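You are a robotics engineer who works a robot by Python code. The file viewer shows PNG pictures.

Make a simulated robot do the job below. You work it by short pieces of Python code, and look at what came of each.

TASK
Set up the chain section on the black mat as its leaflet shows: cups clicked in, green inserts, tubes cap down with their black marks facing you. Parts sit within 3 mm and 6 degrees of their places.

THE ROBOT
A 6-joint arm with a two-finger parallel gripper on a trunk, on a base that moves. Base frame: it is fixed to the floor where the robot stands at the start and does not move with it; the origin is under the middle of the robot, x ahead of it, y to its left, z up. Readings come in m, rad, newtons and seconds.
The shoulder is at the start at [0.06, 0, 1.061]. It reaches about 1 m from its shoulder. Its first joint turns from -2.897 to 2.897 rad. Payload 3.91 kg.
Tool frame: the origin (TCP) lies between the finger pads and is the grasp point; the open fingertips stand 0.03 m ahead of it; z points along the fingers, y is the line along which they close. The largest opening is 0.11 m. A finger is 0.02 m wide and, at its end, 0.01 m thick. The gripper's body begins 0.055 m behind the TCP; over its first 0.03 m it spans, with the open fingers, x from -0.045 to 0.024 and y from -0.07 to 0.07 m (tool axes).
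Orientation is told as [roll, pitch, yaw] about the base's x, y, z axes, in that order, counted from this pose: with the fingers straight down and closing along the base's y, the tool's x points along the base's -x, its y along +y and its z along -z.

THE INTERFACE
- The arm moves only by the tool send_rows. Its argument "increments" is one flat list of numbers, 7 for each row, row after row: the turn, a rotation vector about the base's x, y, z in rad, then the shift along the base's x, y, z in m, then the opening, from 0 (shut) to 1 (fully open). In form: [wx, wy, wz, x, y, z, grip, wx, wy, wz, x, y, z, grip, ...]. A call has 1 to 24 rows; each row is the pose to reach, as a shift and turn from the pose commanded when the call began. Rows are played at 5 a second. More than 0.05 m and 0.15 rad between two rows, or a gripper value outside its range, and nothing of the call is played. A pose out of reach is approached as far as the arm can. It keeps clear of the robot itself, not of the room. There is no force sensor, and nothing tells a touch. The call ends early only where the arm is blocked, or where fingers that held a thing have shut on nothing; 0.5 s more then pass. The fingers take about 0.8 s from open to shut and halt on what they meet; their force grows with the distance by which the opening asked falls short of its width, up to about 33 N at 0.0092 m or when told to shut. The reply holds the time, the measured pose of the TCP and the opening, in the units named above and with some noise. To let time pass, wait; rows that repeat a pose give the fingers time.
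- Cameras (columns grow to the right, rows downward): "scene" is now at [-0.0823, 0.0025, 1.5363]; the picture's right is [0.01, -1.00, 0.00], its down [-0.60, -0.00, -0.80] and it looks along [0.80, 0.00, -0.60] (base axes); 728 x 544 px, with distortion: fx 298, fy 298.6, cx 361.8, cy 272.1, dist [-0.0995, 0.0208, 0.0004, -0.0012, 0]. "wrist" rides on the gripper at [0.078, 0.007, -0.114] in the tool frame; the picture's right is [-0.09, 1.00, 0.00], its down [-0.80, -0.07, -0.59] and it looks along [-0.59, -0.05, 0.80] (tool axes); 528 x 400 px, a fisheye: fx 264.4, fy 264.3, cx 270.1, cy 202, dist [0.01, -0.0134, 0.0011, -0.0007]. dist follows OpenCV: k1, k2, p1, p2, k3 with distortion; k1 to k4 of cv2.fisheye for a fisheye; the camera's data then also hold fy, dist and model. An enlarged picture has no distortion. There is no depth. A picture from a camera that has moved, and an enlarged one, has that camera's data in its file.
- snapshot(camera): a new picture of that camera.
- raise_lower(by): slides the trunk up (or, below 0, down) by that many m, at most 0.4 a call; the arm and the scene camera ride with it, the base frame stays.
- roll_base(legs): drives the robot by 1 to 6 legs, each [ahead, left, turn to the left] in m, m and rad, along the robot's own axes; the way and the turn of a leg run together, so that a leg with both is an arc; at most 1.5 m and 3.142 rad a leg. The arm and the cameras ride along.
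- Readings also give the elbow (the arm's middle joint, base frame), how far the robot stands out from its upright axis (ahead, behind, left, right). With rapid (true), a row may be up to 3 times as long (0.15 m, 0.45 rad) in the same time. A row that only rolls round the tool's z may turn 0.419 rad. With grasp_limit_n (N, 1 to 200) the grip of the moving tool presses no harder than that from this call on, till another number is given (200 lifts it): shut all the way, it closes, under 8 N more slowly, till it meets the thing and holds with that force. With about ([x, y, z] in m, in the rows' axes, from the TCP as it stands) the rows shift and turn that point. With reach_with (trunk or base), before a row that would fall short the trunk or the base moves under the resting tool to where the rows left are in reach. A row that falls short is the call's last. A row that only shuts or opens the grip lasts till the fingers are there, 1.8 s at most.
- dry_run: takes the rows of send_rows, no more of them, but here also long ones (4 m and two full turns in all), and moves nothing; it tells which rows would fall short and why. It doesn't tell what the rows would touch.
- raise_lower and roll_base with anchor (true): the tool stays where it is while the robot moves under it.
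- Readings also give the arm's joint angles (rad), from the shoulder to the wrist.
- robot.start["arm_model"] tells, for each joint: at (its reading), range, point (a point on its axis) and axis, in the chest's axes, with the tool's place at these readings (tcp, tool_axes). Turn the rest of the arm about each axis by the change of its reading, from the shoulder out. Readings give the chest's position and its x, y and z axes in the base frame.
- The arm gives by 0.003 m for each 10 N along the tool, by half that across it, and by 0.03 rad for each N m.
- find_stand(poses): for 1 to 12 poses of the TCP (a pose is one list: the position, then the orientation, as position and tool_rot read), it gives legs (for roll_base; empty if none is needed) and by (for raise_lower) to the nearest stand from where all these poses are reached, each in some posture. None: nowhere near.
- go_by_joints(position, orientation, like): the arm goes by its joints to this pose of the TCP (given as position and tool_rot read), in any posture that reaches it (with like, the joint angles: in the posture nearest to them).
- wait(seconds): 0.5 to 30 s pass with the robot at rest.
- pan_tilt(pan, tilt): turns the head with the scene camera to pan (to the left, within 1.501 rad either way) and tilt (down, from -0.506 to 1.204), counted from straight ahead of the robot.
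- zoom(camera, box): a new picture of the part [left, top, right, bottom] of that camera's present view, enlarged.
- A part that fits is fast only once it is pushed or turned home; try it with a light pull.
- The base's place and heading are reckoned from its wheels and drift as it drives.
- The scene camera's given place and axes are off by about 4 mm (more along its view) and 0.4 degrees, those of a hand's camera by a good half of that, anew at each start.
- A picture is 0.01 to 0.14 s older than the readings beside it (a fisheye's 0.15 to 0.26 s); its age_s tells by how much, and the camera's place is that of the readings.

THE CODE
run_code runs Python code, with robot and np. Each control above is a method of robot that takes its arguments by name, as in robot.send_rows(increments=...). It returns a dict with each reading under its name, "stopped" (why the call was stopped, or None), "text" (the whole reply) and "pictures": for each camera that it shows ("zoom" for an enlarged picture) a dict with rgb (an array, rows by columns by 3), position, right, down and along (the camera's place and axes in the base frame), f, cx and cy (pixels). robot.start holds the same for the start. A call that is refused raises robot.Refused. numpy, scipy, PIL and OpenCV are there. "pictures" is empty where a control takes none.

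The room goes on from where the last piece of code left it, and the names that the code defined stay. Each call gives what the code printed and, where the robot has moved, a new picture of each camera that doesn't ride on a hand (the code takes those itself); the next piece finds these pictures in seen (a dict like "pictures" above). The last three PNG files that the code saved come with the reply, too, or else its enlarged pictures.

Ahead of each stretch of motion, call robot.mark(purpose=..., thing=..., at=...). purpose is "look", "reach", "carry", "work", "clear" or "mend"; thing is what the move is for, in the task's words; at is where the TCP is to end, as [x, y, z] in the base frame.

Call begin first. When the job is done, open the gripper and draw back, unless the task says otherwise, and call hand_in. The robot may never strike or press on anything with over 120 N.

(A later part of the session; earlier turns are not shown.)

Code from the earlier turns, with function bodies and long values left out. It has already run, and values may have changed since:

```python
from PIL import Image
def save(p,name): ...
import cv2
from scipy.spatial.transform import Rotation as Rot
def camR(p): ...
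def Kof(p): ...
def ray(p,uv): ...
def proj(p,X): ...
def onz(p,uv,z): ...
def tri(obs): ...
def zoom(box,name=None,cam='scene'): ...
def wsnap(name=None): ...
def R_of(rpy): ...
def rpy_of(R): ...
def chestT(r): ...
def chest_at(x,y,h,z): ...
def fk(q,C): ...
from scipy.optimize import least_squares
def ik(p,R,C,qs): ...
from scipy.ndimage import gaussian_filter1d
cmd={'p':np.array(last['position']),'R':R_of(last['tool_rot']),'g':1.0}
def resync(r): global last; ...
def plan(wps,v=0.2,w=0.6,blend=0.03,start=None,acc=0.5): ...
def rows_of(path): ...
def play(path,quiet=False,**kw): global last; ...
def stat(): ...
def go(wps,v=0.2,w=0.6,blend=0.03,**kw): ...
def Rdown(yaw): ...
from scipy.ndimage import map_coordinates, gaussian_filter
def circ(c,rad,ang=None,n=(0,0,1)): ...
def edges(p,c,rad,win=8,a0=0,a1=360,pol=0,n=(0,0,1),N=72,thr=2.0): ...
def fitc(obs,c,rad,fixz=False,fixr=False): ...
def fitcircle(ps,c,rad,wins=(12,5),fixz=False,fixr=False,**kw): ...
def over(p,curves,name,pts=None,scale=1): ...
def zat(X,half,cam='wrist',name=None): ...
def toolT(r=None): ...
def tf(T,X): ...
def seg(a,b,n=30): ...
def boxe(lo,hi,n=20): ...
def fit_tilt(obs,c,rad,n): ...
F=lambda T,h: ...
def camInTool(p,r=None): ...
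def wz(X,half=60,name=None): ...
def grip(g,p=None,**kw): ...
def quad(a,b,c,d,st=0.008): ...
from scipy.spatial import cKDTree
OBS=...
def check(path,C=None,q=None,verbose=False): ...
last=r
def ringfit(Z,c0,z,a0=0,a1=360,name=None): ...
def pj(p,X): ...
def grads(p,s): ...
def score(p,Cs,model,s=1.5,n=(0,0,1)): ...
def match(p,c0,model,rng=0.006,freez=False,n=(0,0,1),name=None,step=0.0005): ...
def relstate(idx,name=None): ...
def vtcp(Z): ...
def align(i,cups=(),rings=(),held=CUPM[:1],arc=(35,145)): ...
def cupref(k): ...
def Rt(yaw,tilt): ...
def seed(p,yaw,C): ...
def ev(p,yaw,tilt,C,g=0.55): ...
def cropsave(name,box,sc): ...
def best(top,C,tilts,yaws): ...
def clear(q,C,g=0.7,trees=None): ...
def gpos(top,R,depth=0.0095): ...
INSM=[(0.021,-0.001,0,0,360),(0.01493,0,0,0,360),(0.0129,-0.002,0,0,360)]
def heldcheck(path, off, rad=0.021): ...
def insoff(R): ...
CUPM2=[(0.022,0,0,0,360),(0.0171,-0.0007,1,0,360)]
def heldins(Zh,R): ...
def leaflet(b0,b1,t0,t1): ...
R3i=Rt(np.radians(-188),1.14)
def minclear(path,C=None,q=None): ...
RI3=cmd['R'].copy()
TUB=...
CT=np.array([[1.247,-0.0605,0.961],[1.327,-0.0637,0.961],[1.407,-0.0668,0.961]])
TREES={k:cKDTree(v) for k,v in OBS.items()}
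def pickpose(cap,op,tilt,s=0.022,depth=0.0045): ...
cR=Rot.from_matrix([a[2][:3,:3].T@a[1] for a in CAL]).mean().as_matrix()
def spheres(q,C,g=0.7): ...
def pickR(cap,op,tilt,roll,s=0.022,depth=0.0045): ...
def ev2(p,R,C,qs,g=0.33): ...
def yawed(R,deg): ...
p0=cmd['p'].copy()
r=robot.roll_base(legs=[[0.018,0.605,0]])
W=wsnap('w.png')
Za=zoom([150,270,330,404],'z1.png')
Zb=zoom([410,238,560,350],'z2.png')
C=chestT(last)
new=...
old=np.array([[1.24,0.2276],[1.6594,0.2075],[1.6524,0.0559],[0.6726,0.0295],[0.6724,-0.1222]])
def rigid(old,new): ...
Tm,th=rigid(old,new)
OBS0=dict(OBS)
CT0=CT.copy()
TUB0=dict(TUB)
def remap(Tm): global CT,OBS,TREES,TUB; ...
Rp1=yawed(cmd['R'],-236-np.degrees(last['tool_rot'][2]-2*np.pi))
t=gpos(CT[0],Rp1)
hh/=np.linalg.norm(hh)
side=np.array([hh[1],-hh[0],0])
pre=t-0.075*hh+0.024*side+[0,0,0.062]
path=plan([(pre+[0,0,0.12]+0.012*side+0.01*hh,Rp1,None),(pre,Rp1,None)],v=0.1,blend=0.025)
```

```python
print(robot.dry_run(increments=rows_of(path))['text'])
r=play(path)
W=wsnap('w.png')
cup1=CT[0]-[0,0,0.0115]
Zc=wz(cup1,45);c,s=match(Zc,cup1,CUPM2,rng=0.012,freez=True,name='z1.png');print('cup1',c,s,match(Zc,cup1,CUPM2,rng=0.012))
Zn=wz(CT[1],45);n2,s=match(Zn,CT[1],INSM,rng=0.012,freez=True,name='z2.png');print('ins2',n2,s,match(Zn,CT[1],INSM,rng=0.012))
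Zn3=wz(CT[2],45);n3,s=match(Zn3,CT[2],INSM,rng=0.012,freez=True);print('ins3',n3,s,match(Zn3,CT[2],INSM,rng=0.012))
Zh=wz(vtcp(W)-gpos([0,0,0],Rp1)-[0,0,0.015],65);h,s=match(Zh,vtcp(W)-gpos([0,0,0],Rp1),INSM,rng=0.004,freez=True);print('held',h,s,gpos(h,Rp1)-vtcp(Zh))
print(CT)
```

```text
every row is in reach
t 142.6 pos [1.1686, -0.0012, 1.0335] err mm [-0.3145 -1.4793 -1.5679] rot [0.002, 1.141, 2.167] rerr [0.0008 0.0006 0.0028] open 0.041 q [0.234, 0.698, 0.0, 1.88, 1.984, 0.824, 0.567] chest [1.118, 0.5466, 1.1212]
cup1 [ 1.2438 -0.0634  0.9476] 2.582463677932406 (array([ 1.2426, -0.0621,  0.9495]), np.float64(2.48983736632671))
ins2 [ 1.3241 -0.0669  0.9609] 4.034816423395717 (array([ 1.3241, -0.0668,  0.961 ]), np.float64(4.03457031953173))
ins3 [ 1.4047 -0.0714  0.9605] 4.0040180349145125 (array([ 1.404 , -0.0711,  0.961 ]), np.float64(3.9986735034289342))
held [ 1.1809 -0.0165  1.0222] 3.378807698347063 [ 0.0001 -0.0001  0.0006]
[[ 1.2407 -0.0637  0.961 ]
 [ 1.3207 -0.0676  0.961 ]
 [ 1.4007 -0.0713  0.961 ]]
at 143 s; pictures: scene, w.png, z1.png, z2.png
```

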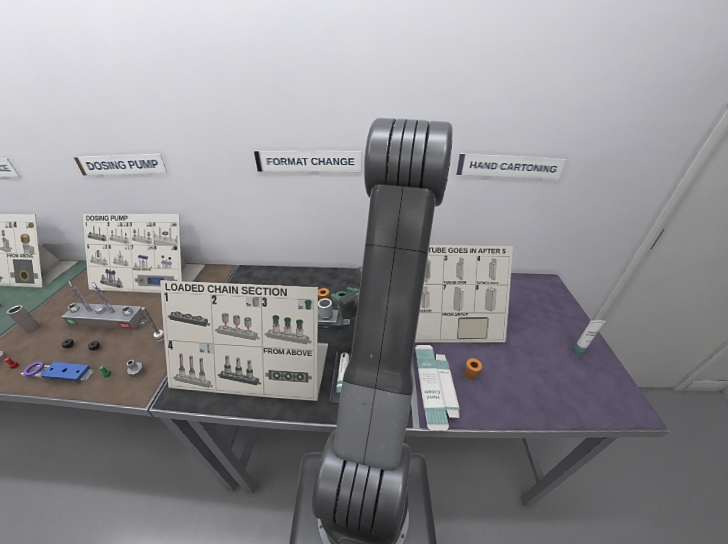

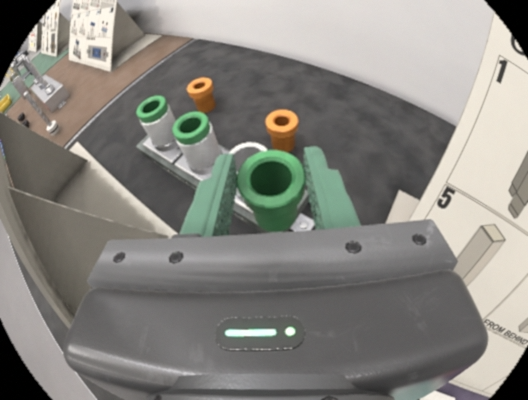

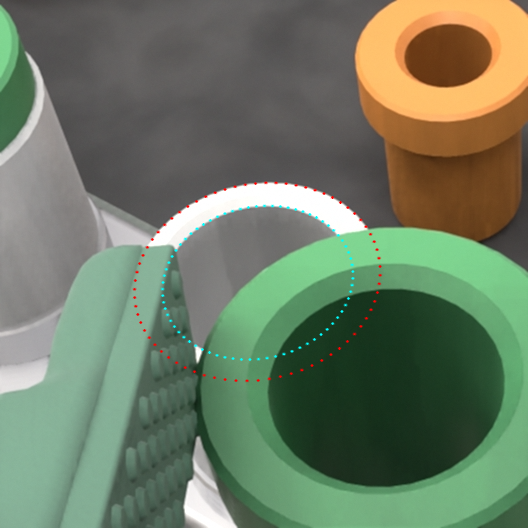

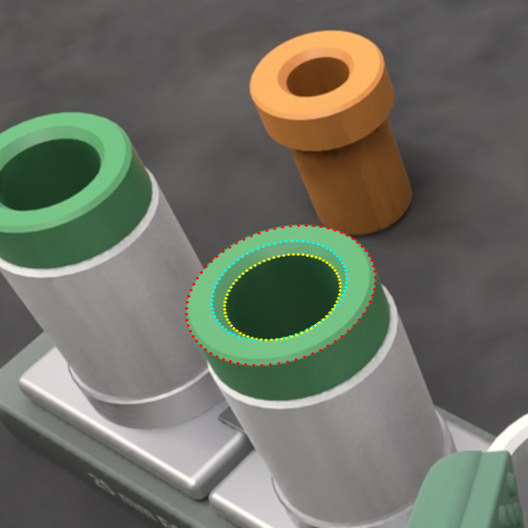

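```python
c1=np.array([1.2440,-0.0631,0.961]); rel=c1-n2
tgt=cmd['p']+(c1+[0,0,0.0445]-h)
path=plan([(tgt-0.03*hh+0.016*side+[0,0,0.014],None,None),(tgt+[0,0,0.01],None,None),(tgt,None,None)],v=0.07,blend=0.01);check(path)
r=play(path)
W=wsnap('w.png')
Zn=wz(n2,55);n2b,s=match(Zn,n2,INSM,rng=0.005,freez=True);Zn3=wz(n3,50);n3b,s3=match(Zn3,n3,INSM,rng=0.005,freez=True);print(n2b,s,n3b,s3)
Zh=wz(vtcp(W)-gpos([0,0,0],Rp1)-[0,0,0.02],65,'z1.png');h,s=match(Zh,vtcp(W)-gpos([0,0,0],Rp1),INSM,rng=0.004,freez=True);dd=n2b+rel-h;print('held',h,s,'to go',dd*1000,(2*n2b-n3b-h)*1000)
Zs=zat(c1,25,'scene','z2.png')
```

```text
n 9 ikerr 0.0000 maxdq 0.03 {'black': (0.031, 'body', 3), 'purple': (0.053, 'body', 4), 'wall': (0.277, 'finger', 7), 'tube75': (0.534, 'wristL', 0), 'table': (0.131, 'body', 8), 'chain': (0.075, 'body', 8)} q end [0.0638 0.7791 0.     1.7837 2.1659 0.7348 0.5182]
t 144.7 pos [1.233, -0.0476, 1.0177] err mm [ 1.0286 -1.3046 -0.7042] rot [-0.003, 1.14, 2.166] rerr [ 0.0028 -0.0006  0.0063] open 0.041 q [0.066, 0.78, 0.0, 1.775, 2.147, 0.733, 0.536] chest [1.1182, 0.5463, 1.1212]
[ 1.3233 -0.066   0.9601] 3.2844669345927224 [ 1.4035 -0.07    0.9599] 4.143506241037239
held [ 1.2437 -0.0625  1.0064] 3.3952263192143213 to go [ -0.4925   0.2436 -46.3021] [ -0.5168   0.4318 -46.1681]
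at 145 s; pictures: scene, w.png, z1.png, z2.png
```

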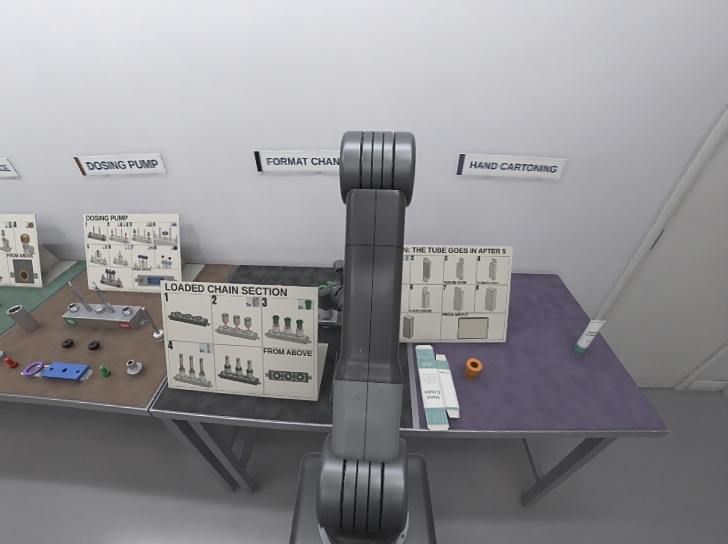

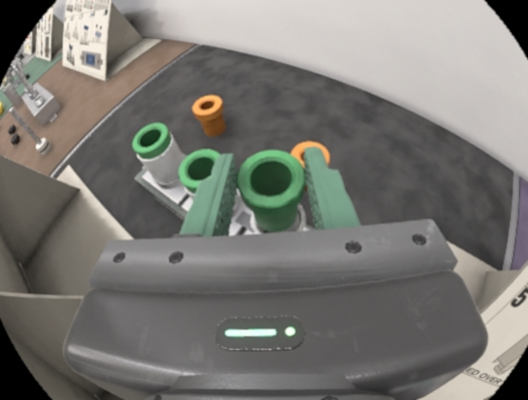

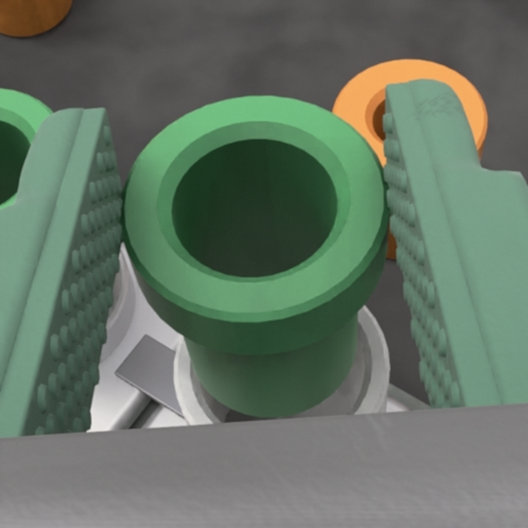

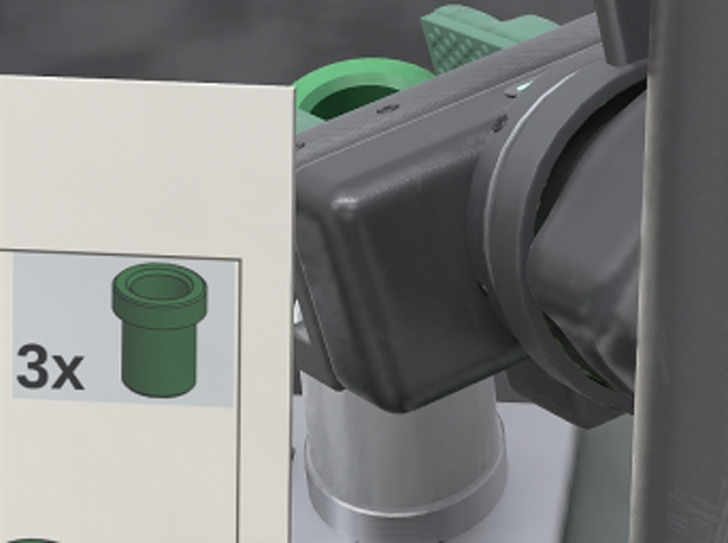

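```python
tg=cmd['p']+dd
robot.mark(purpose='work',thing='green insert',at=[float(x) for x in tg])
r=go([(tg+[0,0,0.042],None,None),(tg+[0,0,0.03],None,None)],v=0.03,blend=0.002)
if last['position'][2]-cmd['p'][2]<0.0015:
    r=go([(tg-[0,0,0.0025],None,None)],v=0.035)
W=wsnap('w.png')
Zn=wz(n2,55,'z2.png');n2b,s=match(Zn,n2,INSM,rng=0.005,freez=True);Zn3=wz(n3,50);n3b,s3=match(Zn3,n3,INSM,rng=0.005,freez=True);print(n2b,s,n3b,s3)
Zh=wz(vtcp(W)-gpos([0,0,0],Rp1)-[0,0,0.02],65,'z1.png');h,s=match(Zh,vtcp(W)-gpos([0,0,0],Rp1),INSM,rng=0.004,freez=True);print('held',h,s,'to go',(n2b+rel-h)*1000)
```

```text
t 146.1 pos [1.2316, -0.0468, 1.0034] err mm [ 0.121  -0.7482  1.2979] rot [0.003, 1.138, 2.166] rerr [0.0031 0.0026 0.0009] open 0.041 q [0.073, 0.824, 0.0, 1.773, 2.175, 0.757, 0.489] chest [1.1181, 0.5465, 1.1212]
t 147.9 pos [1.2317, -0.0467, 0.9741] err mm [ 0.221  -0.6482  4.4979] rot [0.005, 1.148, 2.173] rerr [-0.0057 -0.0024  0.0061] open 0.041 q [0.082, 0.909, 0.0, 1.772, 2.239, 0.82, 0.389] chest [1.1196, 0.5477, 1.1223]
[ 1.3227 -0.0666  0.9616] 4.095467440408494 [ 1.4027 -0.0709  0.9615] 4.0394338375856655
held [ 1.2429 -0.0628  0.9616] 3.3862138379079116 to go [-0.3834 -0.0275  0.1032]
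at 148 s; pictures: scene, w.png, z2.png, z1.png
```

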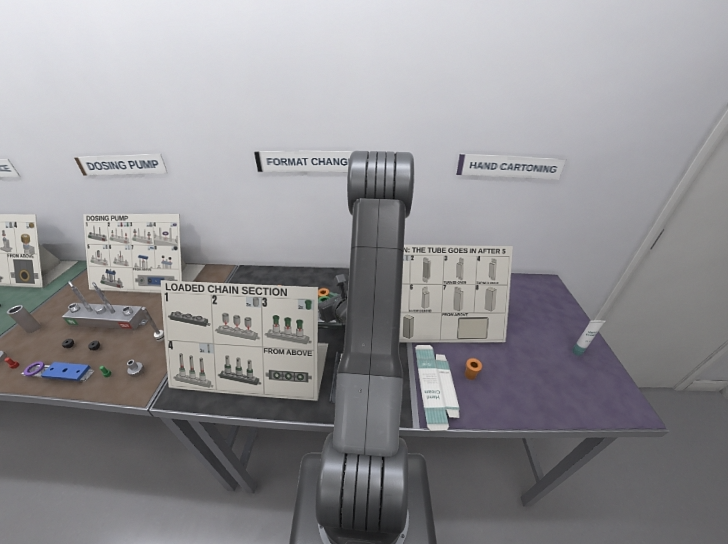

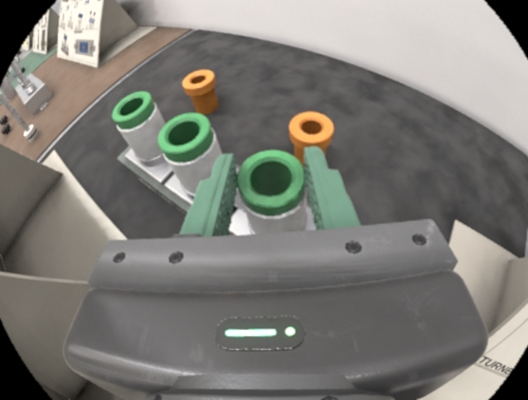

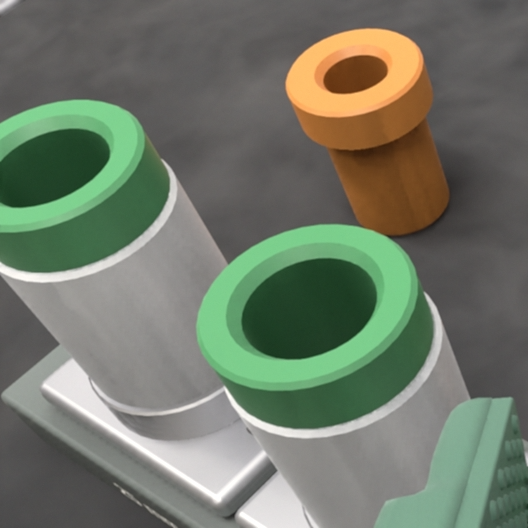

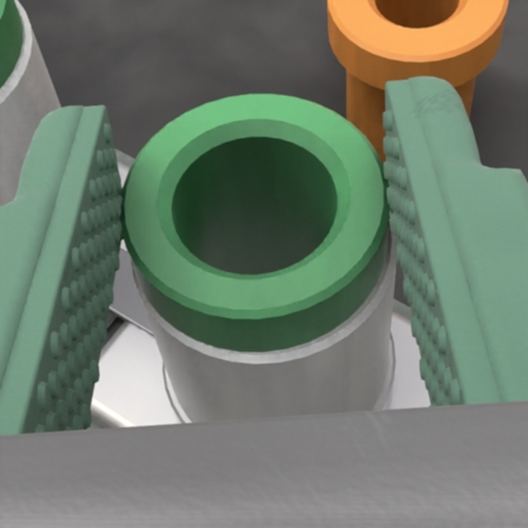

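```python
Tm2=Tm.copy();Tm2[0,3]+=0.002;remap(Tm2)
CT=np.array([[1.2432,-0.0627,0.961],[1.3232,-0.0666,0.961],[1.4032,-0.0707,0.961]])
C=chestT(last);print(TUB)
def placepos(i,R,dz=0):
    # TCP when the gripped point (22 mm under the tube's top) is over cup i
    return CT[i]+[0,0,0.055+dz]-0.026*R[:,2]
for i in range(3):
    print(i,[(y,)+ev2(placepos(i,Rt(np.radians(y),-1.05)),Rt(np.radians(y),-1.05),C,[0,.9,0,1.3,1.2,1.0,-1.5-np.radians(y)]) for y in (-60,-50,-45,-40,-30,-20,-10,0,10,20)])
    print('  up',[(y,)+ev2(placepos(i,Rt(np.radians(y),-1.05),0.06),Rt(np.radians(y),-1.05),C,[0,.9,0,1.3,1.2,1.0,-1.5-np.radians(y)]) for y in (-60,-50,-45,-40,-30,-20,-10,0,10,20)])
pk,yw,Rk=pickR(*TUB[1],0.52,0);print(pk,np.degrees(yw))
p0=cmd['p']+[0,0,0.004]
path=plan([(p0+[0,0,0.04]+0.005*side,None,None),([1.20,-0.05,1.11],Rt(np.radians(-215),0.8),None),([1.15,-0.01,1.17],Rt(np.radians(-165),0.45),None),([1.08,0.08,1.12],Rt(np.radians(-115),0.35),0.45),(pk+[0,0.01,0.11],Rt(yw,0.48),0.38),(pk+[0,0,0.045],Rk,0.36)],v=0.17,w=0.65,blend=0.03,start=(p0,cmd['R'],0.52))
check(path,verbose=True);
```

```text
-10, 0.032, 'pu:body'), (0, 0.01, 'pu:cam'), (10, -0.015, 'pu:cam'), (20, -0.01, 'pu:cam')]
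1 [(-60, -0.038, 'bl:flange'), (-50, -0.018, 'bl:flange'), (-45, -0.004, 'bl:flange'), (-40, 0.009, 'bl:flange'), (-30, 0.037, 'bl:flange'), (-20, 0.055, 'bl:body'), (-10, 0.046, 'pu:cam'), (0, 0.014, 'pu:wristR'), (10, -0.006, 'pu:wristR'), (20, -0.005, 'pu:wristR')]
  up [(-60, -0.013, 'bl:flange'), (-50, -0.003, 'bl:flange'), (-45, 0.005, 'bl:flange'), (-40, 0.015, 'bl:flange'), (-30, 0.029, 'bl:body'), (-20, 0.043, 'bl:body'), (-10, 0.058, 'bl:body'), (0, 0.04, 'pu:wristR'), (10, 0.018, 'pu:wristR'), (20, 0.032, 'pu:flange')]
2 [(-60, -0.038, 'bl:flange'), (-50, -0.038, 'bl:flange'), (-45, -0.041, 'bl:flange'), (-40, -0.028, 'bl:flange'), (-30, -0.006, 'bl:wristR'), (-20, 0.025, 'bl:wristR'), (-10, 0.034, 'ch:cam'), (0, 0.034, 'ch:cam'), (10, 0.034, 'ch:cam'), (20, 0.045, 'ch:cam')]
  up [(-60, -0.012, 'bl:flange'), (-50, -0.003, 'bl:flange'), (-45, 0.003, 'bl:flange'), (-40, 0.01, 'bl:wristR'), (-30, 0.022, 'bl:wristR'), (-20, 0.042, 'bl:wristR'), (-10, 0.058, 'bl:body'), (0, 0.074, 'bl:body'), (10, 0.076, 'pu:wristR'), (20, 0.085, 'pu:wristR')]
[1.0628 0.1081 0.909 ] -93.03507825829371
0 [ 1.2308 -0.0465  0.9802] [0.0805 0.8894 0.     1.776  2.232  0.8014 0.4065] {'black': (0.05, 'flange'), 'purple': (0.046, 'body'), 'wall': (0.272, 'finger'), 'tube75': (0.57, 'wristL'), 'table': (0.093, 'body'), 'chain': (0.06, 'body')}
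1 [ 1.2285 -0.0477  0.9993] [0.0795 0.8344 0.     1.7709 2.1741 0.7625 0.4787] {'black': (0.048, 'flange'), 'purple': (0.047, 'body'), 'wall': (0.271, 'finger'), 'tube75': (0.575, 'wristL'), 'table': (0.113, 'body'), 'chain': (0.068, 'body')}
2 [ 1.2235 -0.0489  1.0264] [0.0714 0.745  0.     1.7331 1.9701 0.6821 0.6822] {'black': (0.043, 'body'), 'purple': (0.048, 'body'), 'wall': (0.269, 'finger'), 'tube75': (0.591, 'wristL'), 'table': (0.142, 'body'), 'chain': (0.086, 'body')}
3 [ 1.2166 -0.0493  1.0514] [0.0461 0.663  0.     1.6659 1.6187 0.6328 1.0107] {'black': (0.035, 'body'), 'purple': (0.047, 'body'), 'wall': (0.268, 'finger'), 'tube75': (0.613, 'wristR'), 'table': (0.173, 'body'), 'chain': (0.111, 'body')}
4 [ 1.2096 -0.0496  1.0761] [0.0197 0.6044 0.     1.6014 1.2862 0.6651 1.3116] {'black': (0.04, 'body'), 'purple': (0.049, 'body'), 'wall': (0.267, 'finger'), 'tube75': (0.602, 'wristR'), 'table': (0.204, 'body'), 'chain': (0.139, 'body')}
5 [ 1.2026 -0.0494  1.0995] [0.0047 0.5679 0.     1.537  1.0361 0.7586 1.5146] {'black': (0.05, 'body'), 'purple': (0.052, 'body'), 'wall': (0.267, 'finger'), 'tube75': (0.603, 'wristR'), 'table': (0.234, 'body'), 'chain': (0.167, 'body')}
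6 [ 1.1957 -0.0465  1.1148] [0.0056 0.5544 0.     1.4844 0.8962 0.87   1.5716] {'black': (0.061, 'body'), 'purple': (0.054, 'body'), 'wall': (0.27, 'finger'), 'tube75': (0.606, 'wristR'), 'table': (0.252, 'upper'), 'chain': (0.187, 'body')}
7 [ 1.1889 -0.0411  1.1234] [0.0124 0.5523 0.     1.4449 0.8141 0.972  1.5448] {'black': (0.073, 'body'), 'purple': (0.055, 'body'), 'wall': (0.275, 'finger'), 'tube75': (0.607, 'wristR'), 'table': (0.252, 'upper'), 'chain': (0.202, 'body')}
8 [ 1.182  -0.0356  1.1316] [0.016  0.5526 0.     1.4052 0.7409 1.0707 1.5064] {'black': (0.073, 'finger'), 'purple': (0.057, 'body'), 'wall': (0.276, 'body'), 'tube75': (0.61, 'wristR'), 'table': (0.252, 'upper'), 'chain': (0.215, 'body')}
9 [ 1.1752 -0.0301  1.1398] [0.0159 0.5543 0.     1.3655 0.6724 1.1657 1.461 ] {'black': (0.07, 'finger'), 'purple': (0.059, 'body'), 'wall': (0.276, 'body'), 'tube75': (0.617, 'wristR'), 'table': (0.252, 'upper'), 'chain': (0.228, 'body')}
10 [ 1.1683 -0.0246  1.148 ] [0.0124 0.5568 0.     1.3271 0.6068 1.2562 1.4096] {'black': (0.069, 'finger'), 'purple': (0.064, 'body'), 'wall': (0.277, 'body'), 'tube75': (0.625, 'wristR'), 'table': (0.252, 'upper'), 'chain': (0.24, 'body')}
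11 [ 1.1615 -0.0192  1.1563] [0.0057 0.5596 0.     1.2909 0.5427 1.3414 1.3526] {'black': (0.071, 'finger'), 'purple': (0.07, 'body'), 'wall': (0.274, 'body'), 'tube75': (0.636, 'wristR'), 'table': (0.252, 'upper'), 'chain': (0.25, 'body')}
12 [ 1.1546 -0.0136  1.1643] [-0.0037  0.562   0.      1.2587  0.4794  1.4198  1.2893] {'black': (0.077, 'finger'), 'purple': (0.077, 'body'), 'wall': (0.271, 'body'), 'tube75': (0.635, 'body'), 'table': (0.252, 'upper'), 'chain': (0.258, 'body')}
13 [ 1.1463 -0.005   1.1662] [-0.0074  0.5629  0.      1.251   0.429   1.4733  1.1965] {'black': (0.084, 'finger'), 'purple': (0.082, 'body'), 'wall': (0.273, 'body'), 'tube75': (0.627, 'body'), 'table': (0.252, 'upper'), 'chain': (0.261, 'body')}
14 [1.1364 0.0075 1.1603] [-0.0029  0.5615  0.      1.2731  0.3922  1.4961  1.0717] {'black': (0.092, 'finger'), 'purple': (0.083, 'body'), 'wall': (0.28, 'body'), 'tube75': (0.614, 'body'), 'table': (0.252, 'upper'), 'chain': (0.257, 'body')}
15 [1.1262 0.0206 1.153 ] [0.0015 0.5585 0.     1.3033 0.3537 1.507  0.9429] {'black': (0.097, 'finger'), 'purple': (0.085, 'body'), 'wall': (0.289, 'body'), 'tube75': (0.601, 'body'), 'table': (0.252, 'upper'), 'chain': (0.252, 'body')}
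16 [1.116  0.0338 1.1457] [0.0042 0.5538 0.     1.3372 0.3114 1.5097 0.816 ] {'black': (0.093, 'finger'), 'purple': (0.09, 'body'), 'wall': (0.296, 'wristL'), 'tube75': (0.59, 'body'), 'table': (0.252, 'upper'), 'chain': (0.247, 'body')}
17 [1.1057 0.0469 1.1384] [0.0054 0.5473 0.     1.3752 0.266  1.5039 0.6913] {'black': (0.093, 'finger'), 'purple': (0.098, 'body'), 'wall': (0.304, 'wristL'), 'tube75': (0.579, 'body'), 'table': (0.252, 'upper'), 'chain': (0.242, 'body')}
18 [1.0955 0.0601 1.1311] [0.0056 0.5389 0.     1.4172 0.2183 1.4895 0.5691] {'black': (0.098, 'finger'), 'purple': (0.106, 'body'), 'wall': (0.314, 'wristL'), 'tube75': (0.569, 'body'), 'table': (0.252, 'upper'), 'chain': (0.238, 'body')}
19 [1.0855 0.0732 1.1228] [0.005  0.5309 0.     1.4632 0.1699 1.4663 0.4498] {'black': (0.105, 'finger'), 'purple': (0.115, 'body'), 'wall': (0.324, 'wrist'), 'tube75': (0.56, 'body'), 'table': (0.252, 'upper'), 'chain': (0.235, 'body')}
20 [1.0777 0.0856 1.1038] [0.0036 0.5474 0.     1.5114 0.1302 1.4325 0.334 ] {'black': (0.102, 'body'), 'purple': (0.118, 'body'), 'wall': (0.331, 'wrist'), 'tube75': (0.551, 'body'), 'table': (0.252, 'upper'), 'chain': (0.221, 'body')}
21 [1.0721 0.0974 1.074 ] [-0.0001  0.5938  0.      1.5571  0.097   1.3893  0.2243] {'black': (0.099, 'body'), 'purple': (0.114, 'body'), 'wall': (0.334, 'wrist'), 'tube75': (0.543, 'body'), 'table': (0.237, 'body'), 'chain': (0.2, 'body')}
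22 [1.0669 0.109  1.043 ] [-0.0062  0.6478  0.      1.5997  0.0605  1.3394  0.1226] {'black': (0.101, 'wristL'), 'purple': (0.11, 'body'), 'wall': (0.337, 'wristR'), 'tube75': (0.538, 'body'), 'table': (0.204, 'body'), 'chain': (0.181, 'body')}
23 [1.0634 0.1149 1.0112] [-0.0111  0.7134  0.      1.6227  0.0348  1.2862  0.0593] {'black': (0.079, 'wristL'), 'purple': (0.1, 'body'), 'wall': (0.336, 'wristR'), 'tube75': (0.536, 'body'), 'table': (0.17, 'body'), 'chain': (0.165, 'body')}
24 [1.0628 0.1122 0.9802] [-0.0117  0.788   0.      1.6145  0.0305  1.2418  0.0456] {'black': (0.07, 'wristL'), 'purple': (0.081, 'body'), 'wall': (0.329, 'wristR'), 'tube75': (0.535, 'body'), 'table': (0.138, 'body'), 'chain': (0.149, 'body')}
25 [1.0628 0.1091 0.9605] [-0.0112  0.837   0.      1.6016  0.0312  1.2177  0.0439] {'black': (0.07, 'wristL'), 'purple': (0.068, 'body'), 'wall': (0.324, 'wristR'), 'tube75': (0.535, 'body'), 'table': (0.117, 'body'), 'chain': (0.141, 'body')}
26 [1.0628 0.1081 0.954 ] [-0.0111  0.8535  0.      1.5967  0.0315  1.2103  0.0433] {'black': (0.07, 'wristL'), 'purple': (0.064, 'body'), 'wall': (0.322, 'wristR'), 'tube75': (0.535, 'body'), 'table': (0.111, 'body'), 'chain': (0.138, 'body')}
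n 27 ikerr 0.0000 maxdq 0.35 {'black': (0.035, 'body', 3), 'purple': (0.046, 'body', 0), 'wall': (0.267, 'finger', 4), 'tube75': (0.535, 'body', 24), 'table': (0.093, 'body', 0), 'chain': (0.06, 'body', 0)} q end [-0.0111  0.8535  0.      1.5967  0.0315  1.2103  0.0433]
at 148 s; pictures: none, as the robot has not moved
```

```python
robot.mark(purpose='clear',thing='green insert',at=[1.22,-0.05,1.03])
r=grip(0.52,p0,quiet=True)
robot.mark(purpose='reach',thing='tube',at=[float(x) for x in pk])
r=play(path)
W=wsnap('w.png');WT1=W
ZT=wz((TUB[1][0]+TUB[1][1])/2,100,'z1.png');ZTb=wz((TUB[2][0]+TUB[3][0])/2,100,'z2.png')
```

```text
t 154.8 pos [1.0635, 0.108, 0.9532] err mm [ 0.7257 -0.1299 -0.8034] rot [0.001, 0.52, -1.624] rerr [-0.     -0.0009 -0.0007] open 0.0406 q [-0.014, 0.853, 0.0, 1.595, 0.033, 1.211, 0.044] chest [1.1175, 0.5474, 1.1212]
at 155 s; pictures: scene, w.png, z1.png, z2.png
```

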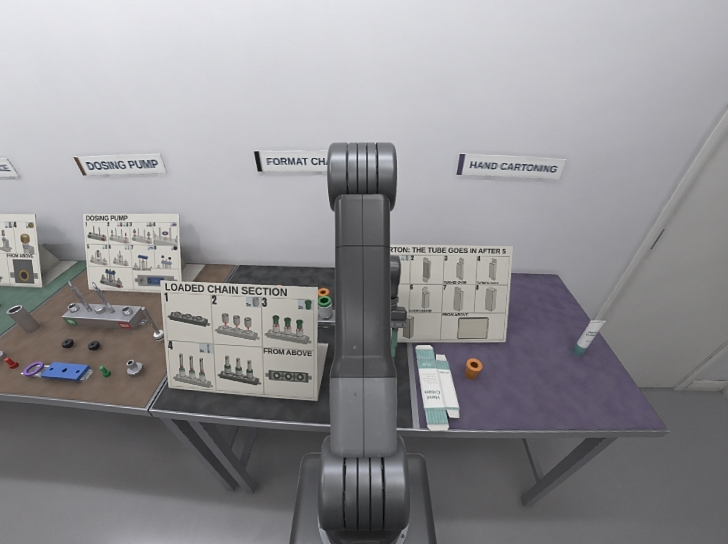

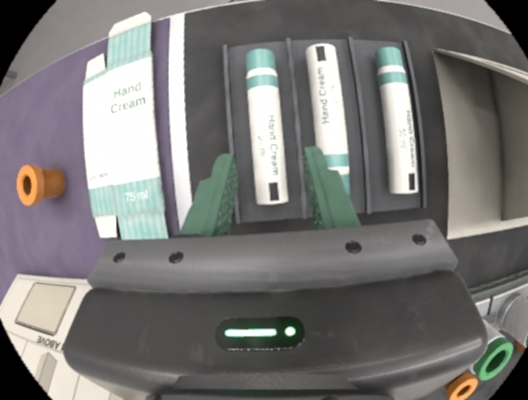

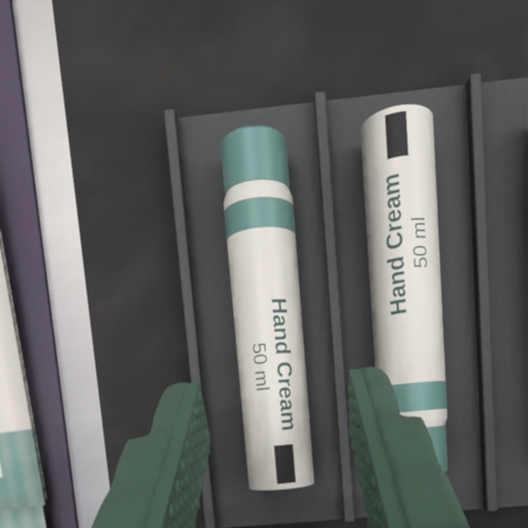

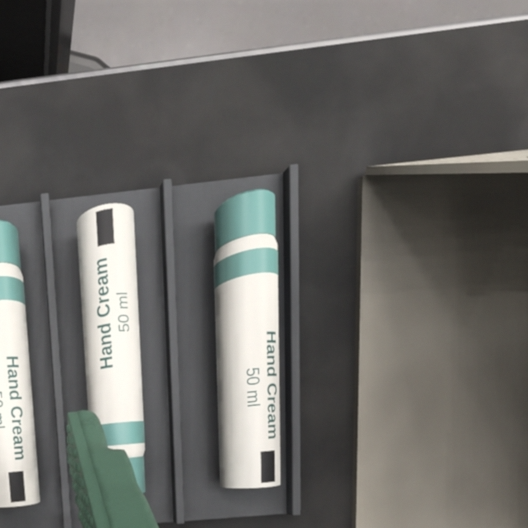

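```python
RT=0.0125
def prof_edge(im,a,nrm,win,pol=0):
    s=np.arange(-win,win+.01,0.25);q=a+s[:,None]*nrm
    if q.min()<1 or q[:,0].max()>im.shape[1]-2 or q[:,1].max()>im.shape[0]-2: return None
    v=np.array([map_coordinates(im[:,:,k],[q[:,1],q[:,0]],order=1) for k in range(3)])
    g=gaussian_filter1d(v,3,axis=1,order=1,mode='nearest')*4
    g=np.linalg.norm(g,axis=0)/1.73 if pol==0 else pol*g.mean(0);i=np.argmax(g)
    return q[i] if g[i]>2 and 2<i<len(s)-3 else None
def silh(p,op,u,ss,r=RT):
    O=np.array(p['position']);out=[]
    for sg in(-1,1):
        P=op+np.outer(ss,u);v=O-op;v=v-u*(v@u);D=np.linalg.norm(v);v/=D;w=np.cross(u,v)
        out.append(P+r*(v*r/D+sg*w*np.sqrt(1-(r/D)**2)))
    return out
def fittube(p,op,u,s0=0.003,s1=0.085,wins=(14,6,3),pol=-1,name=None,horiz=False):
    im=gaussian_filter(np.asarray(p['rgb'],float),(0.7,0.7,0));O=np.array(p['position']);op=np.array(op,float);u=np.array(u,float)/np.linalg.norm(u)
    for win in wins:
        ss=np.linspace(s0,s1,40);A,B=[proj(p,x) for x in silh(p,op,u,ss)];E=[]
        for X,Y in((A,B),(B,A)):
            t=X[-1]-X[0];n=np.array([t[1],-t[0]])/np.linalg.norm(t);n*=np.sign(n@(X[20]-Y[20]))
            E+=[e for e in (prof_edge(im,a,n,win,pol) for a in X) if e is not None]
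        D=ray(p,E);e1=np.cross(u,[0,0,1.] if abs(u[2])<.7 else [1.,0,0]);e1/=np.linalg.norm(e1);e2=np.cross(u,e1)
        def un(x):
            uu=u+x[2]*e1+(0 if horiz else x[3])*e2;return op+x[0]*e1+x[1]*e2,uu/np.linalg.norm(uu)
        def f(x):
            o,uu=un(x);n=np.cross(D,uu);n/=np.linalg.norm(n,axis=1)[:,None];return (np.abs(n@(o-O))-RT)*1000
        s=least_squares(f,np.zeros(4),loss='cauchy',f_scale=0.3 if win>8 else 0.1,x_scale=[1e-3,1e-3,.01,.01]);op,u=un(s.x)
    return op,u,float(np.median(np.abs(s.fun)))
def tubeends(p,op,u,guess,win=0.006):
    im=np.asarray(p['rgb'],float);O=np.array(p['position']);v=O-op;v=v-u*(v@u);v/=np.linalg.norm(v);w=np.cross(u,v);out=[]
    for s0,r in guess:
        ss=s0+np.arange(-win,win,0.0001);G=0
        for a in np.radians([-50,-35,35,50]):
            q=proj(p,op+np.outer(ss,u)+r*(v*np.cos(a)+w*np.sin(a)))
            vv=np.array([map_coordinates(im[:,:,k],[q[:,1],q[:,0]],order=1) for k in range(3)]);G=G+np.linalg.norm(gaussian_filter1d(vv,3,axis=1,order=1,mode='nearest'),axis=0)
        out.append(ss[np.argmax(G)])
    return np.array(out)
def markdir(p,op,u,s0=0.006,s1=0.014):
    im=np.asarray(p['rgb'],float).mean(2);O=np.array(p['position']);v=O-op;v=v-u*(v@u);v/=np.linalg.norm(v);w=np.cross(u,v)
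    aa=np.radians(np.arange(-75,75,0.25));pr=0
    for s in np.linspace(s0,s1,12):
        q=proj(p,op+s*u+RT*(np.outer(np.cos(aa),v)+np.outer(np.sin(aa),w)));pr=pr+map_coordinates(im,[q[:,1],q[:,0]],order=1)/12
    k=np.argmin(gaussian_filter1d(pr,25,mode='constant',cval=255));i=k;j=k;lo=pr[k];th=(lo+np.percentile(pr,70))/2
    while i>0 and pr[i]<th:i-=1
    while j<len(aa)-1 and pr[j]<th:j+=1
    a=(aa[i]+aa[j])/2
    return v*np.cos(a)+w*np.sin(a),np.degrees(aa[j]-aa[i])
def tubeover(p,op,u,name,L=0.128,scale=2):
    over(p,silh(p,op,u,np.linspace(0,0.105,30))+[circ(op,RT,n=u),circ(op+u*L,0.0115,n=u)],name,scale=scale)
TF={}
for k,Z in((1,ZT),(3,ZTb),(2,ZT)):
    cap,op=TUB[k];u=(cap-op)/np.linalg.norm(cap-op)
    o,uu,e=fittube(Z,op,u,s0=0.008,s1=0.08,horiz=True);en=tubeends(Z,o,uu,[(0,RT),(0.089,RT),(0.128,0.0113)]);o=o+uu*en[0];m,wd=markdir(Z,o,uu)
    print(k,o,uu,e,en-en[0],'mark',m,wd);TF[k]=(o,uu,m)
tubeover(ZT,*TF[1][:2],'z1.png')
for z in (0.874,0.878):print('ribs',onz(ZT,[(169,110),(320,93),(475,74),(354,520)],z),onz(ZTb,[(294,165),(296,514),(167,180),(181,523)],z))
print('leaflet base',onz(W,[(435,52),(448,238)],0.869),OBS['black'][0])
```

```text
1 [1.0621 0.0929 0.881 ] [0.0456 0.999  0.    ] 0.001282962373614846 [0.     0.0911 0.1308] mark [ 0.1951 -0.0089  0.9807] 31.0
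3 [1.1734 0.0879 0.8824] [0.0446 0.999  0.    ] 0.0028553849216817265 [0.     0.0907 0.1294] mark [ 0.1933 -0.0086  0.9811] 30.000000000000004
2 [1.1189 0.2157 0.8808] [-0.0459 -0.9989  0.    ] 0.001390350985212667 [0.     0.0912 0.1209] mark [-0.2037  0.0094  0.979 ] 31.5
ribs [[1.0383 0.2363 0.874 ]
 [1.0943 0.2336 0.874 ]
 [1.1501 0.2314 0.874 ]
 [1.0887 0.0746 0.874 ]] [[1.2066 0.2287 0.874 ]
 [1.1989 0.0696 0.874 ]
 [1.1502 0.2311 0.874 ]
 [1.1432 0.0719 0.874 ]]
ribs [[1.0389 0.2341 0.878 ]
 [1.0939 0.2314 0.878 ]
 [1.1487 0.2293 0.878 ]
 [1.0884 0.0754 0.878 ]] [[1.2041 0.2266 0.878 ]
 [1.1966 0.0705 0.878 ]
 [1.1488 0.229  0.878 ]
 [1.1419 0.0727 0.878 ]]
leaflet base [[1.2429 0.2213 0.869 ]
 [1.2303 0.0342 0.869 ]] [1.2382 0.2245 0.868 ]
at 155 s; pictures: z1.png
```

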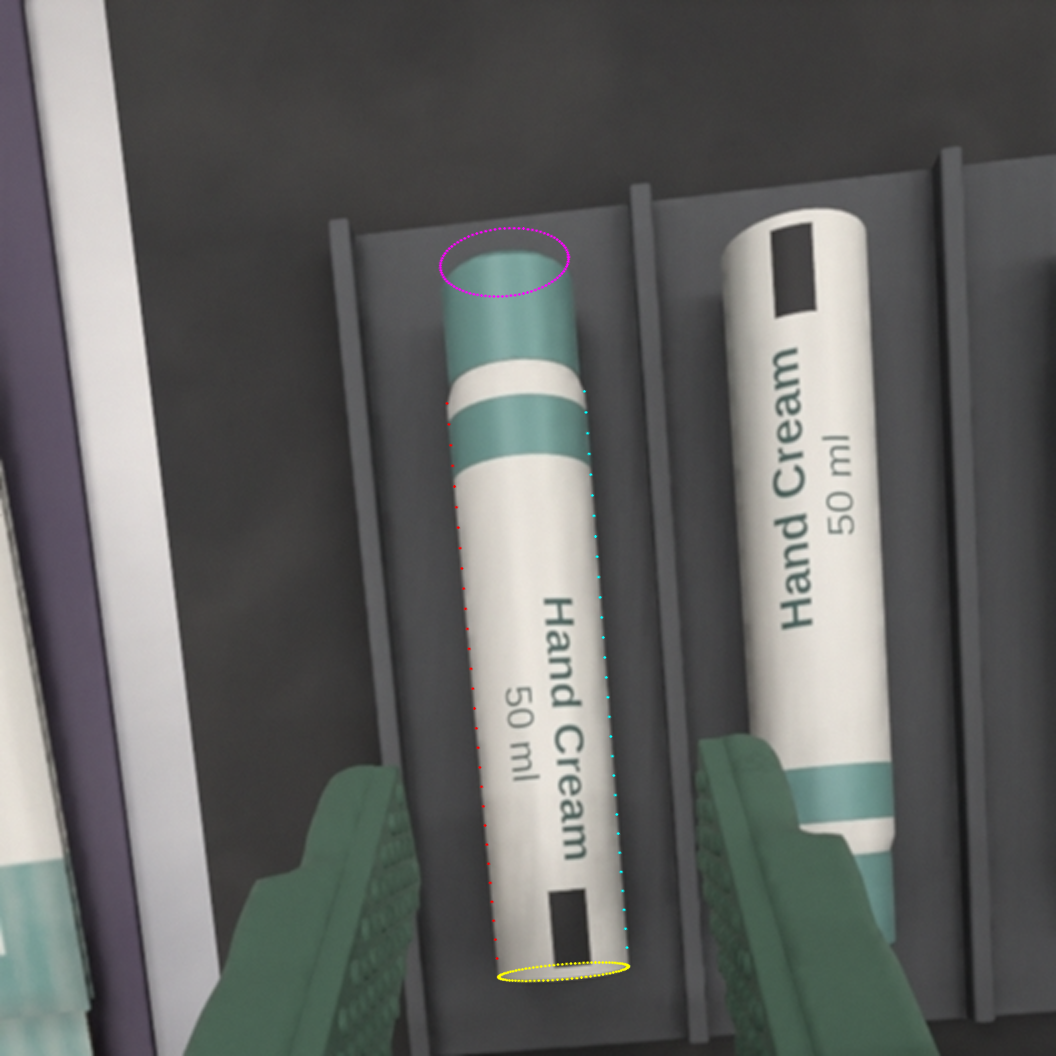

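```python
Sx=robot.snapshot(camera='scene')['pictures']['scene']
BR,BL,TL=onz(Za,(677,502.5),.87),onz(Za,(83.5,467.5),.87),onz(Za,(59.5,44),1.13)
ex=(BR-BL)/np.linalg.norm(BR-BL);ey=(BL-TL);ey-=ex*(ey@ex);ey/=np.linalg.norm(ey);print(ex,ey,(BL-TL)@ex)
ctr=BL+ex*0.21-ey*0.075
acc=0
for i in range(6):
    Zl=zat(ctr,32+i*0.37,'scene')
    gx,gy=np.meshgrid(np.linspace(-.075,.075,1200),np.linspace(-.075,.075,1200));P=ctr+gx[...,None]*ex+gy[...,None]*ey
    uv=pj(Zl,P).astype(np.float32);acc=acc+cv2.remap(np.asarray(Zl['rgb']).astype(np.float32),uv[...,0],uv[...,1],cv2.INTER_CUBIC)/6
LEAF=np.clip(acc,0,255).astype(np.uint8);Image.fromarray(LEAF).save('z1.png')
```

```text
[-0.9983  0.0575  0.    ] [ 0.0288  0.4993 -0.8659] -0.0002514536921947409
at 155 s; pictures: z1.png
```

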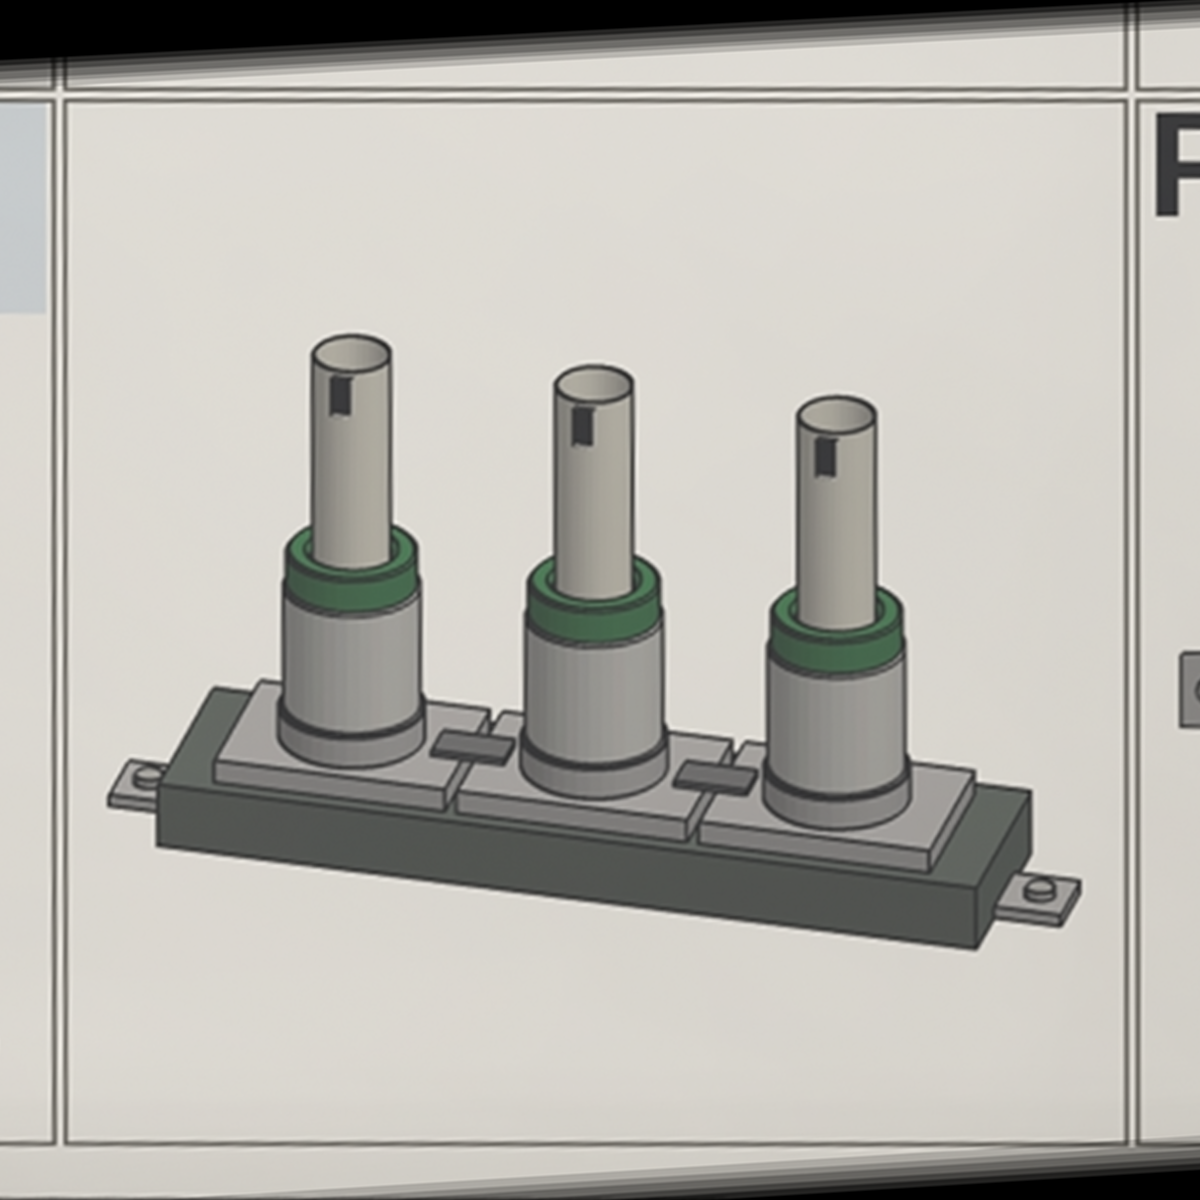

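```python
LT=0.1245;SG=0.018
o,u,m=TF[1];pk,yw,Rk=pickR(o+u*LT,o,0.52,0,SG,0.005)
tgt=cmd['p']+(pk-vtcp(ZT));print(tgt,np.degrees(yw))
r=go([(tgt+[0,0,0.025],Rk,0.31),(tgt,Rk,0.31)],v=0.05,blend=0.006)
Z=wz(o+u*0.06,105,'z1.png');o2,u2,e=fittube(Z,o,u,s0=0.04,s1=0.085,horiz=True);o2=o2+u2*tubeends(Z,o2,u2,[(0,RT)])[0]
d=pickR(o2+u2*LT,o2,0.52,0,SG,0.005)[0]-vtcp(Z);print(o2,u2,e,d)
assert np.linalg.norm(d)<0.004
r=grip(0.0,cmd['p']+d*[1,0,1],grasp_limit_n=15)
Z=wz(o+u*0.06,105,'z2.png');o2,u2,e=fittube(Z,o,u,s0=0.04,s1=0.085);print(o2,u2,e)
```

```text
[1.0601 0.1035 0.9086] -92.61571716828058
t 156.7 pos [1.0604, 0.1019, 0.9089] err mm [ 0.2968 -1.5544  0.3184] rot [0.0, 0.522, -1.613] rerr [ 0.002  -0.0001  0.0034] open 0.0337 q [-0.007, 0.953, 0.0, 1.574, 0.026, 1.134, 0.031] chest [1.1175, 0.5473, 1.1212]
[1.0614 0.093  0.8799] [0.0462 0.9989 0.    ] 0.000146080641378471 [ 0.0004  0.0004 -0.0013]
t 158.0 pos [1.0604, 0.1015, 0.9076] err mm [-0.1404 -1.9544  0.3559] rot [-0.001, 0.518, -1.616] rerr [-0.002   0.001   0.0009] open 0.0229 q [-0.009, 0.955, 0.0, 1.574, 0.028, 1.129, 0.031] chest [1.1176, 0.5475, 1.1212]
[1.0626 0.0929 0.8779] [ 0.0488  0.9988 -0.0022] 0.0003073952383261802
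at 158 s; pictures: scene, z1.png, z2.png
```

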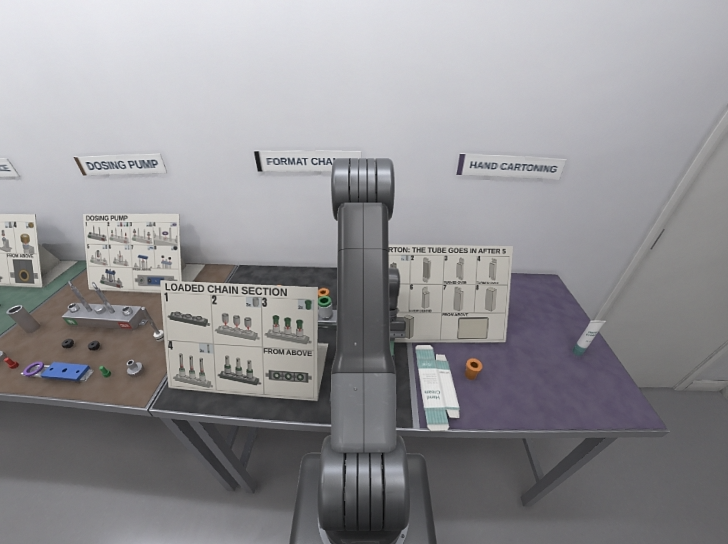

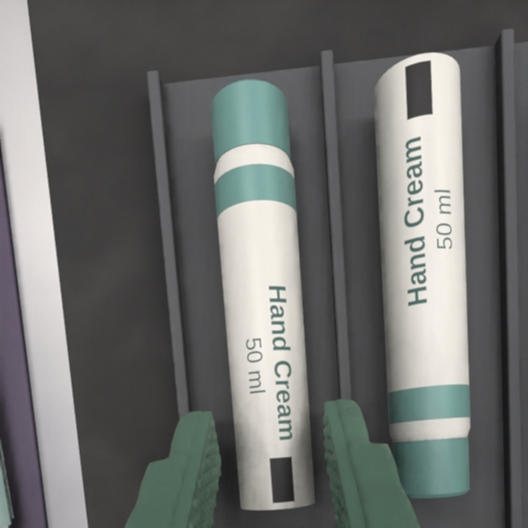

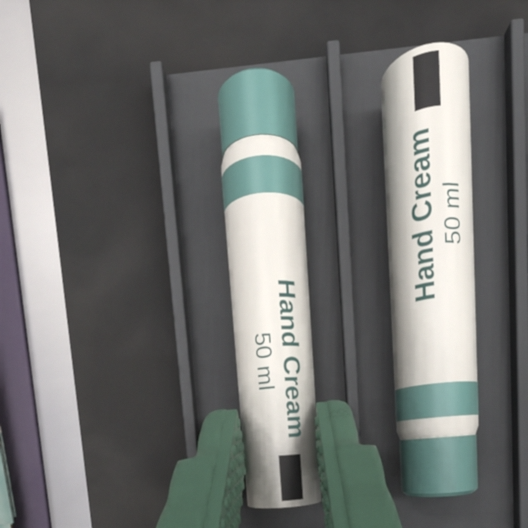

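```python
def toolR(Z): return camR(Z)@cR.T
def intool(Z,o,u): R=toolR(Z); return R.T@(o-vtcp(Z)),R.T@u
def inworld(Z,ot,ut): R=toolR(Z); return vtcp(Z)+R@ot,R@ut
ot,ut=intool(Z,o2,u2);print(ot,ut)
def uprightR(yaw,ut):
    R=Rt(yaw,-1.05);a=R@ut;ax=np.cross(a,[0,0,-1.]);return Rot.from_rotvec(ax/max(np.linalg.norm(ax),1e-9)*np.arcsin(np.linalg.norm(ax))).as_matrix()@R
def heldcheck(path,off,rad=0.021):
    o={}
    for i,(p,R,g) in enumerate(path):
        P=p+np.array(off)@R.T
        for k in TREES:
            if k=='table':continue
            d=TREES[k].query(P)[0].min()-rad
            if k not in o or d<o[k][0]: o[k]=(round(float(d),3),i)
    print('held',o)
Rq=uprightR(np.radians(-8),ut); hov=CT[2]+[0,0,0.016]-Rq@(ot+ut*LT)
robot.mark(purpose='carry',thing='tube',at=[float(x) for x in hov-[0,0,0.07]])
p0=cmd['p'].copy()
path=plan([(p0+[0,0,0.05],None,None),([1.08,0.09,1.10],Rt(np.radians(-85),0.15),None),([1.19,-0.02,1.20],Rt(np.radians(-40),-0.5),None),([1.34,-0.065,1.17],Rq,None),(hov+[0,0,0.03],Rq,None),(hov,Rq,None)],v=0.16,w=0.6,blend=0.025)
check(path);heldcheck(path,[ot+ut*s for s in np.linspace(0,LT,6)],RT);print(robot.dry_run(increments=rows_of(path[:24]))['text'])
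```

```text
[-0.0219 -0.0002  0.02  ] [0.8672 0.0057 0.498 ]
n 27 ikerr 0.0000 maxdq 0.14 {'black': (0.057, 'finger', 12), 'purple': (0.04, 'body', 0), 'wall': (0.247, 'body', 23), 'tube75': (0.534, 'body', 0), 'table': (0.07, 'body', 0), 'chain': (0.097, 'cam', 26)} q end [-0.2011  0.783   0.      1.2728  1.2126  1.0584 -1.8772]
held {'black': (0.079, 13), 'purple': (0.058, 0), 'wall': (0.292, 26), 'tube75': (0.587, 0), 'chain': (0.013, 26)}
every row is in reach
at 158 s; pictures: scene
```

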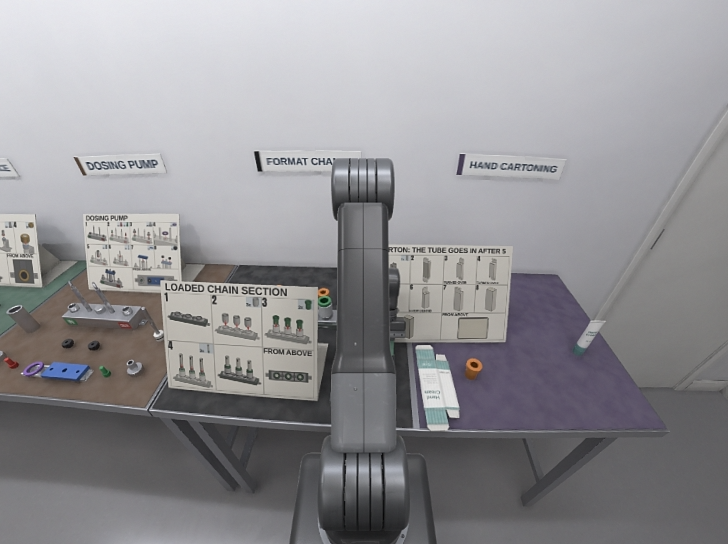

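```python
r=play(path)
def tubealign(i,ot,ut):
    W=wsnap('w.png');o,u=inworld(W,ot,ut)
    Z=wz(o+u*0.06,105);o2,u2,e=fittube(Z,o,u,s0=0.04,s1=0.085,pol=0,wins=(8,4,3));o2=o2+u2*tubeends(Z,o2,u2,[(0.091,RT)],0.004)[0]-u2*0.0911
    tubeover(Z,o2,u2,'z1.png',LT,1)
    print('tube',o2,u2,round(e,4),'in tool',intool(Z,o2,u2))
    Zi=wz(CT[i],50);c,s=match(Zi,CT[i],INSM,rng=0.006,freez=True,name='z2.png');cf,sf=match(Zi,CT[i],INSM,rng=0.006)
    tip=o2+u2*LT;print('insert',c,round(s,2),cf,round(sf,2),'tip',tip,'to go',(c-tip)*1000,'by stored grasp',(c-o-u*LT)*1000)
    return o2,u2,c,Z
o2,u2,c,Z=tubealign(2,ot,ut)
```

```text
t 165.6 pos [1.375, -0.0685, 1.0923] err mm [-0.1917 -1.8809 -0.166 ] rot [-0.01, -1.049, -0.134] rerr [ 0.0008  0.0004 -0.003 ] open 0.0228 q [-0.195, 0.785, 0.0, 1.269, 1.213, 1.065, -1.878] chest [1.1193, 0.5475, 1.1211]
tube [ 1.4161 -0.0741  1.1064] [-0.0794  0.0127 -0.9968] 0.1086 in tool (array([-0.0309, -0.0007,  0.0282]), array([0.9044, 0.0059, 0.4266]))
insert [ 1.401  -0.0713  0.9621] 3.1 [ 1.4024 -0.0716  0.961 ] 2.82 tip [ 1.4062 -0.0725  0.9823] to go [ -5.1912   1.1425 -20.1775] by stored grasp [ -3.7532   0.4594 -16.0222]
at 166 s; pictures: scene, w.png, z1.png, z2.png
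```

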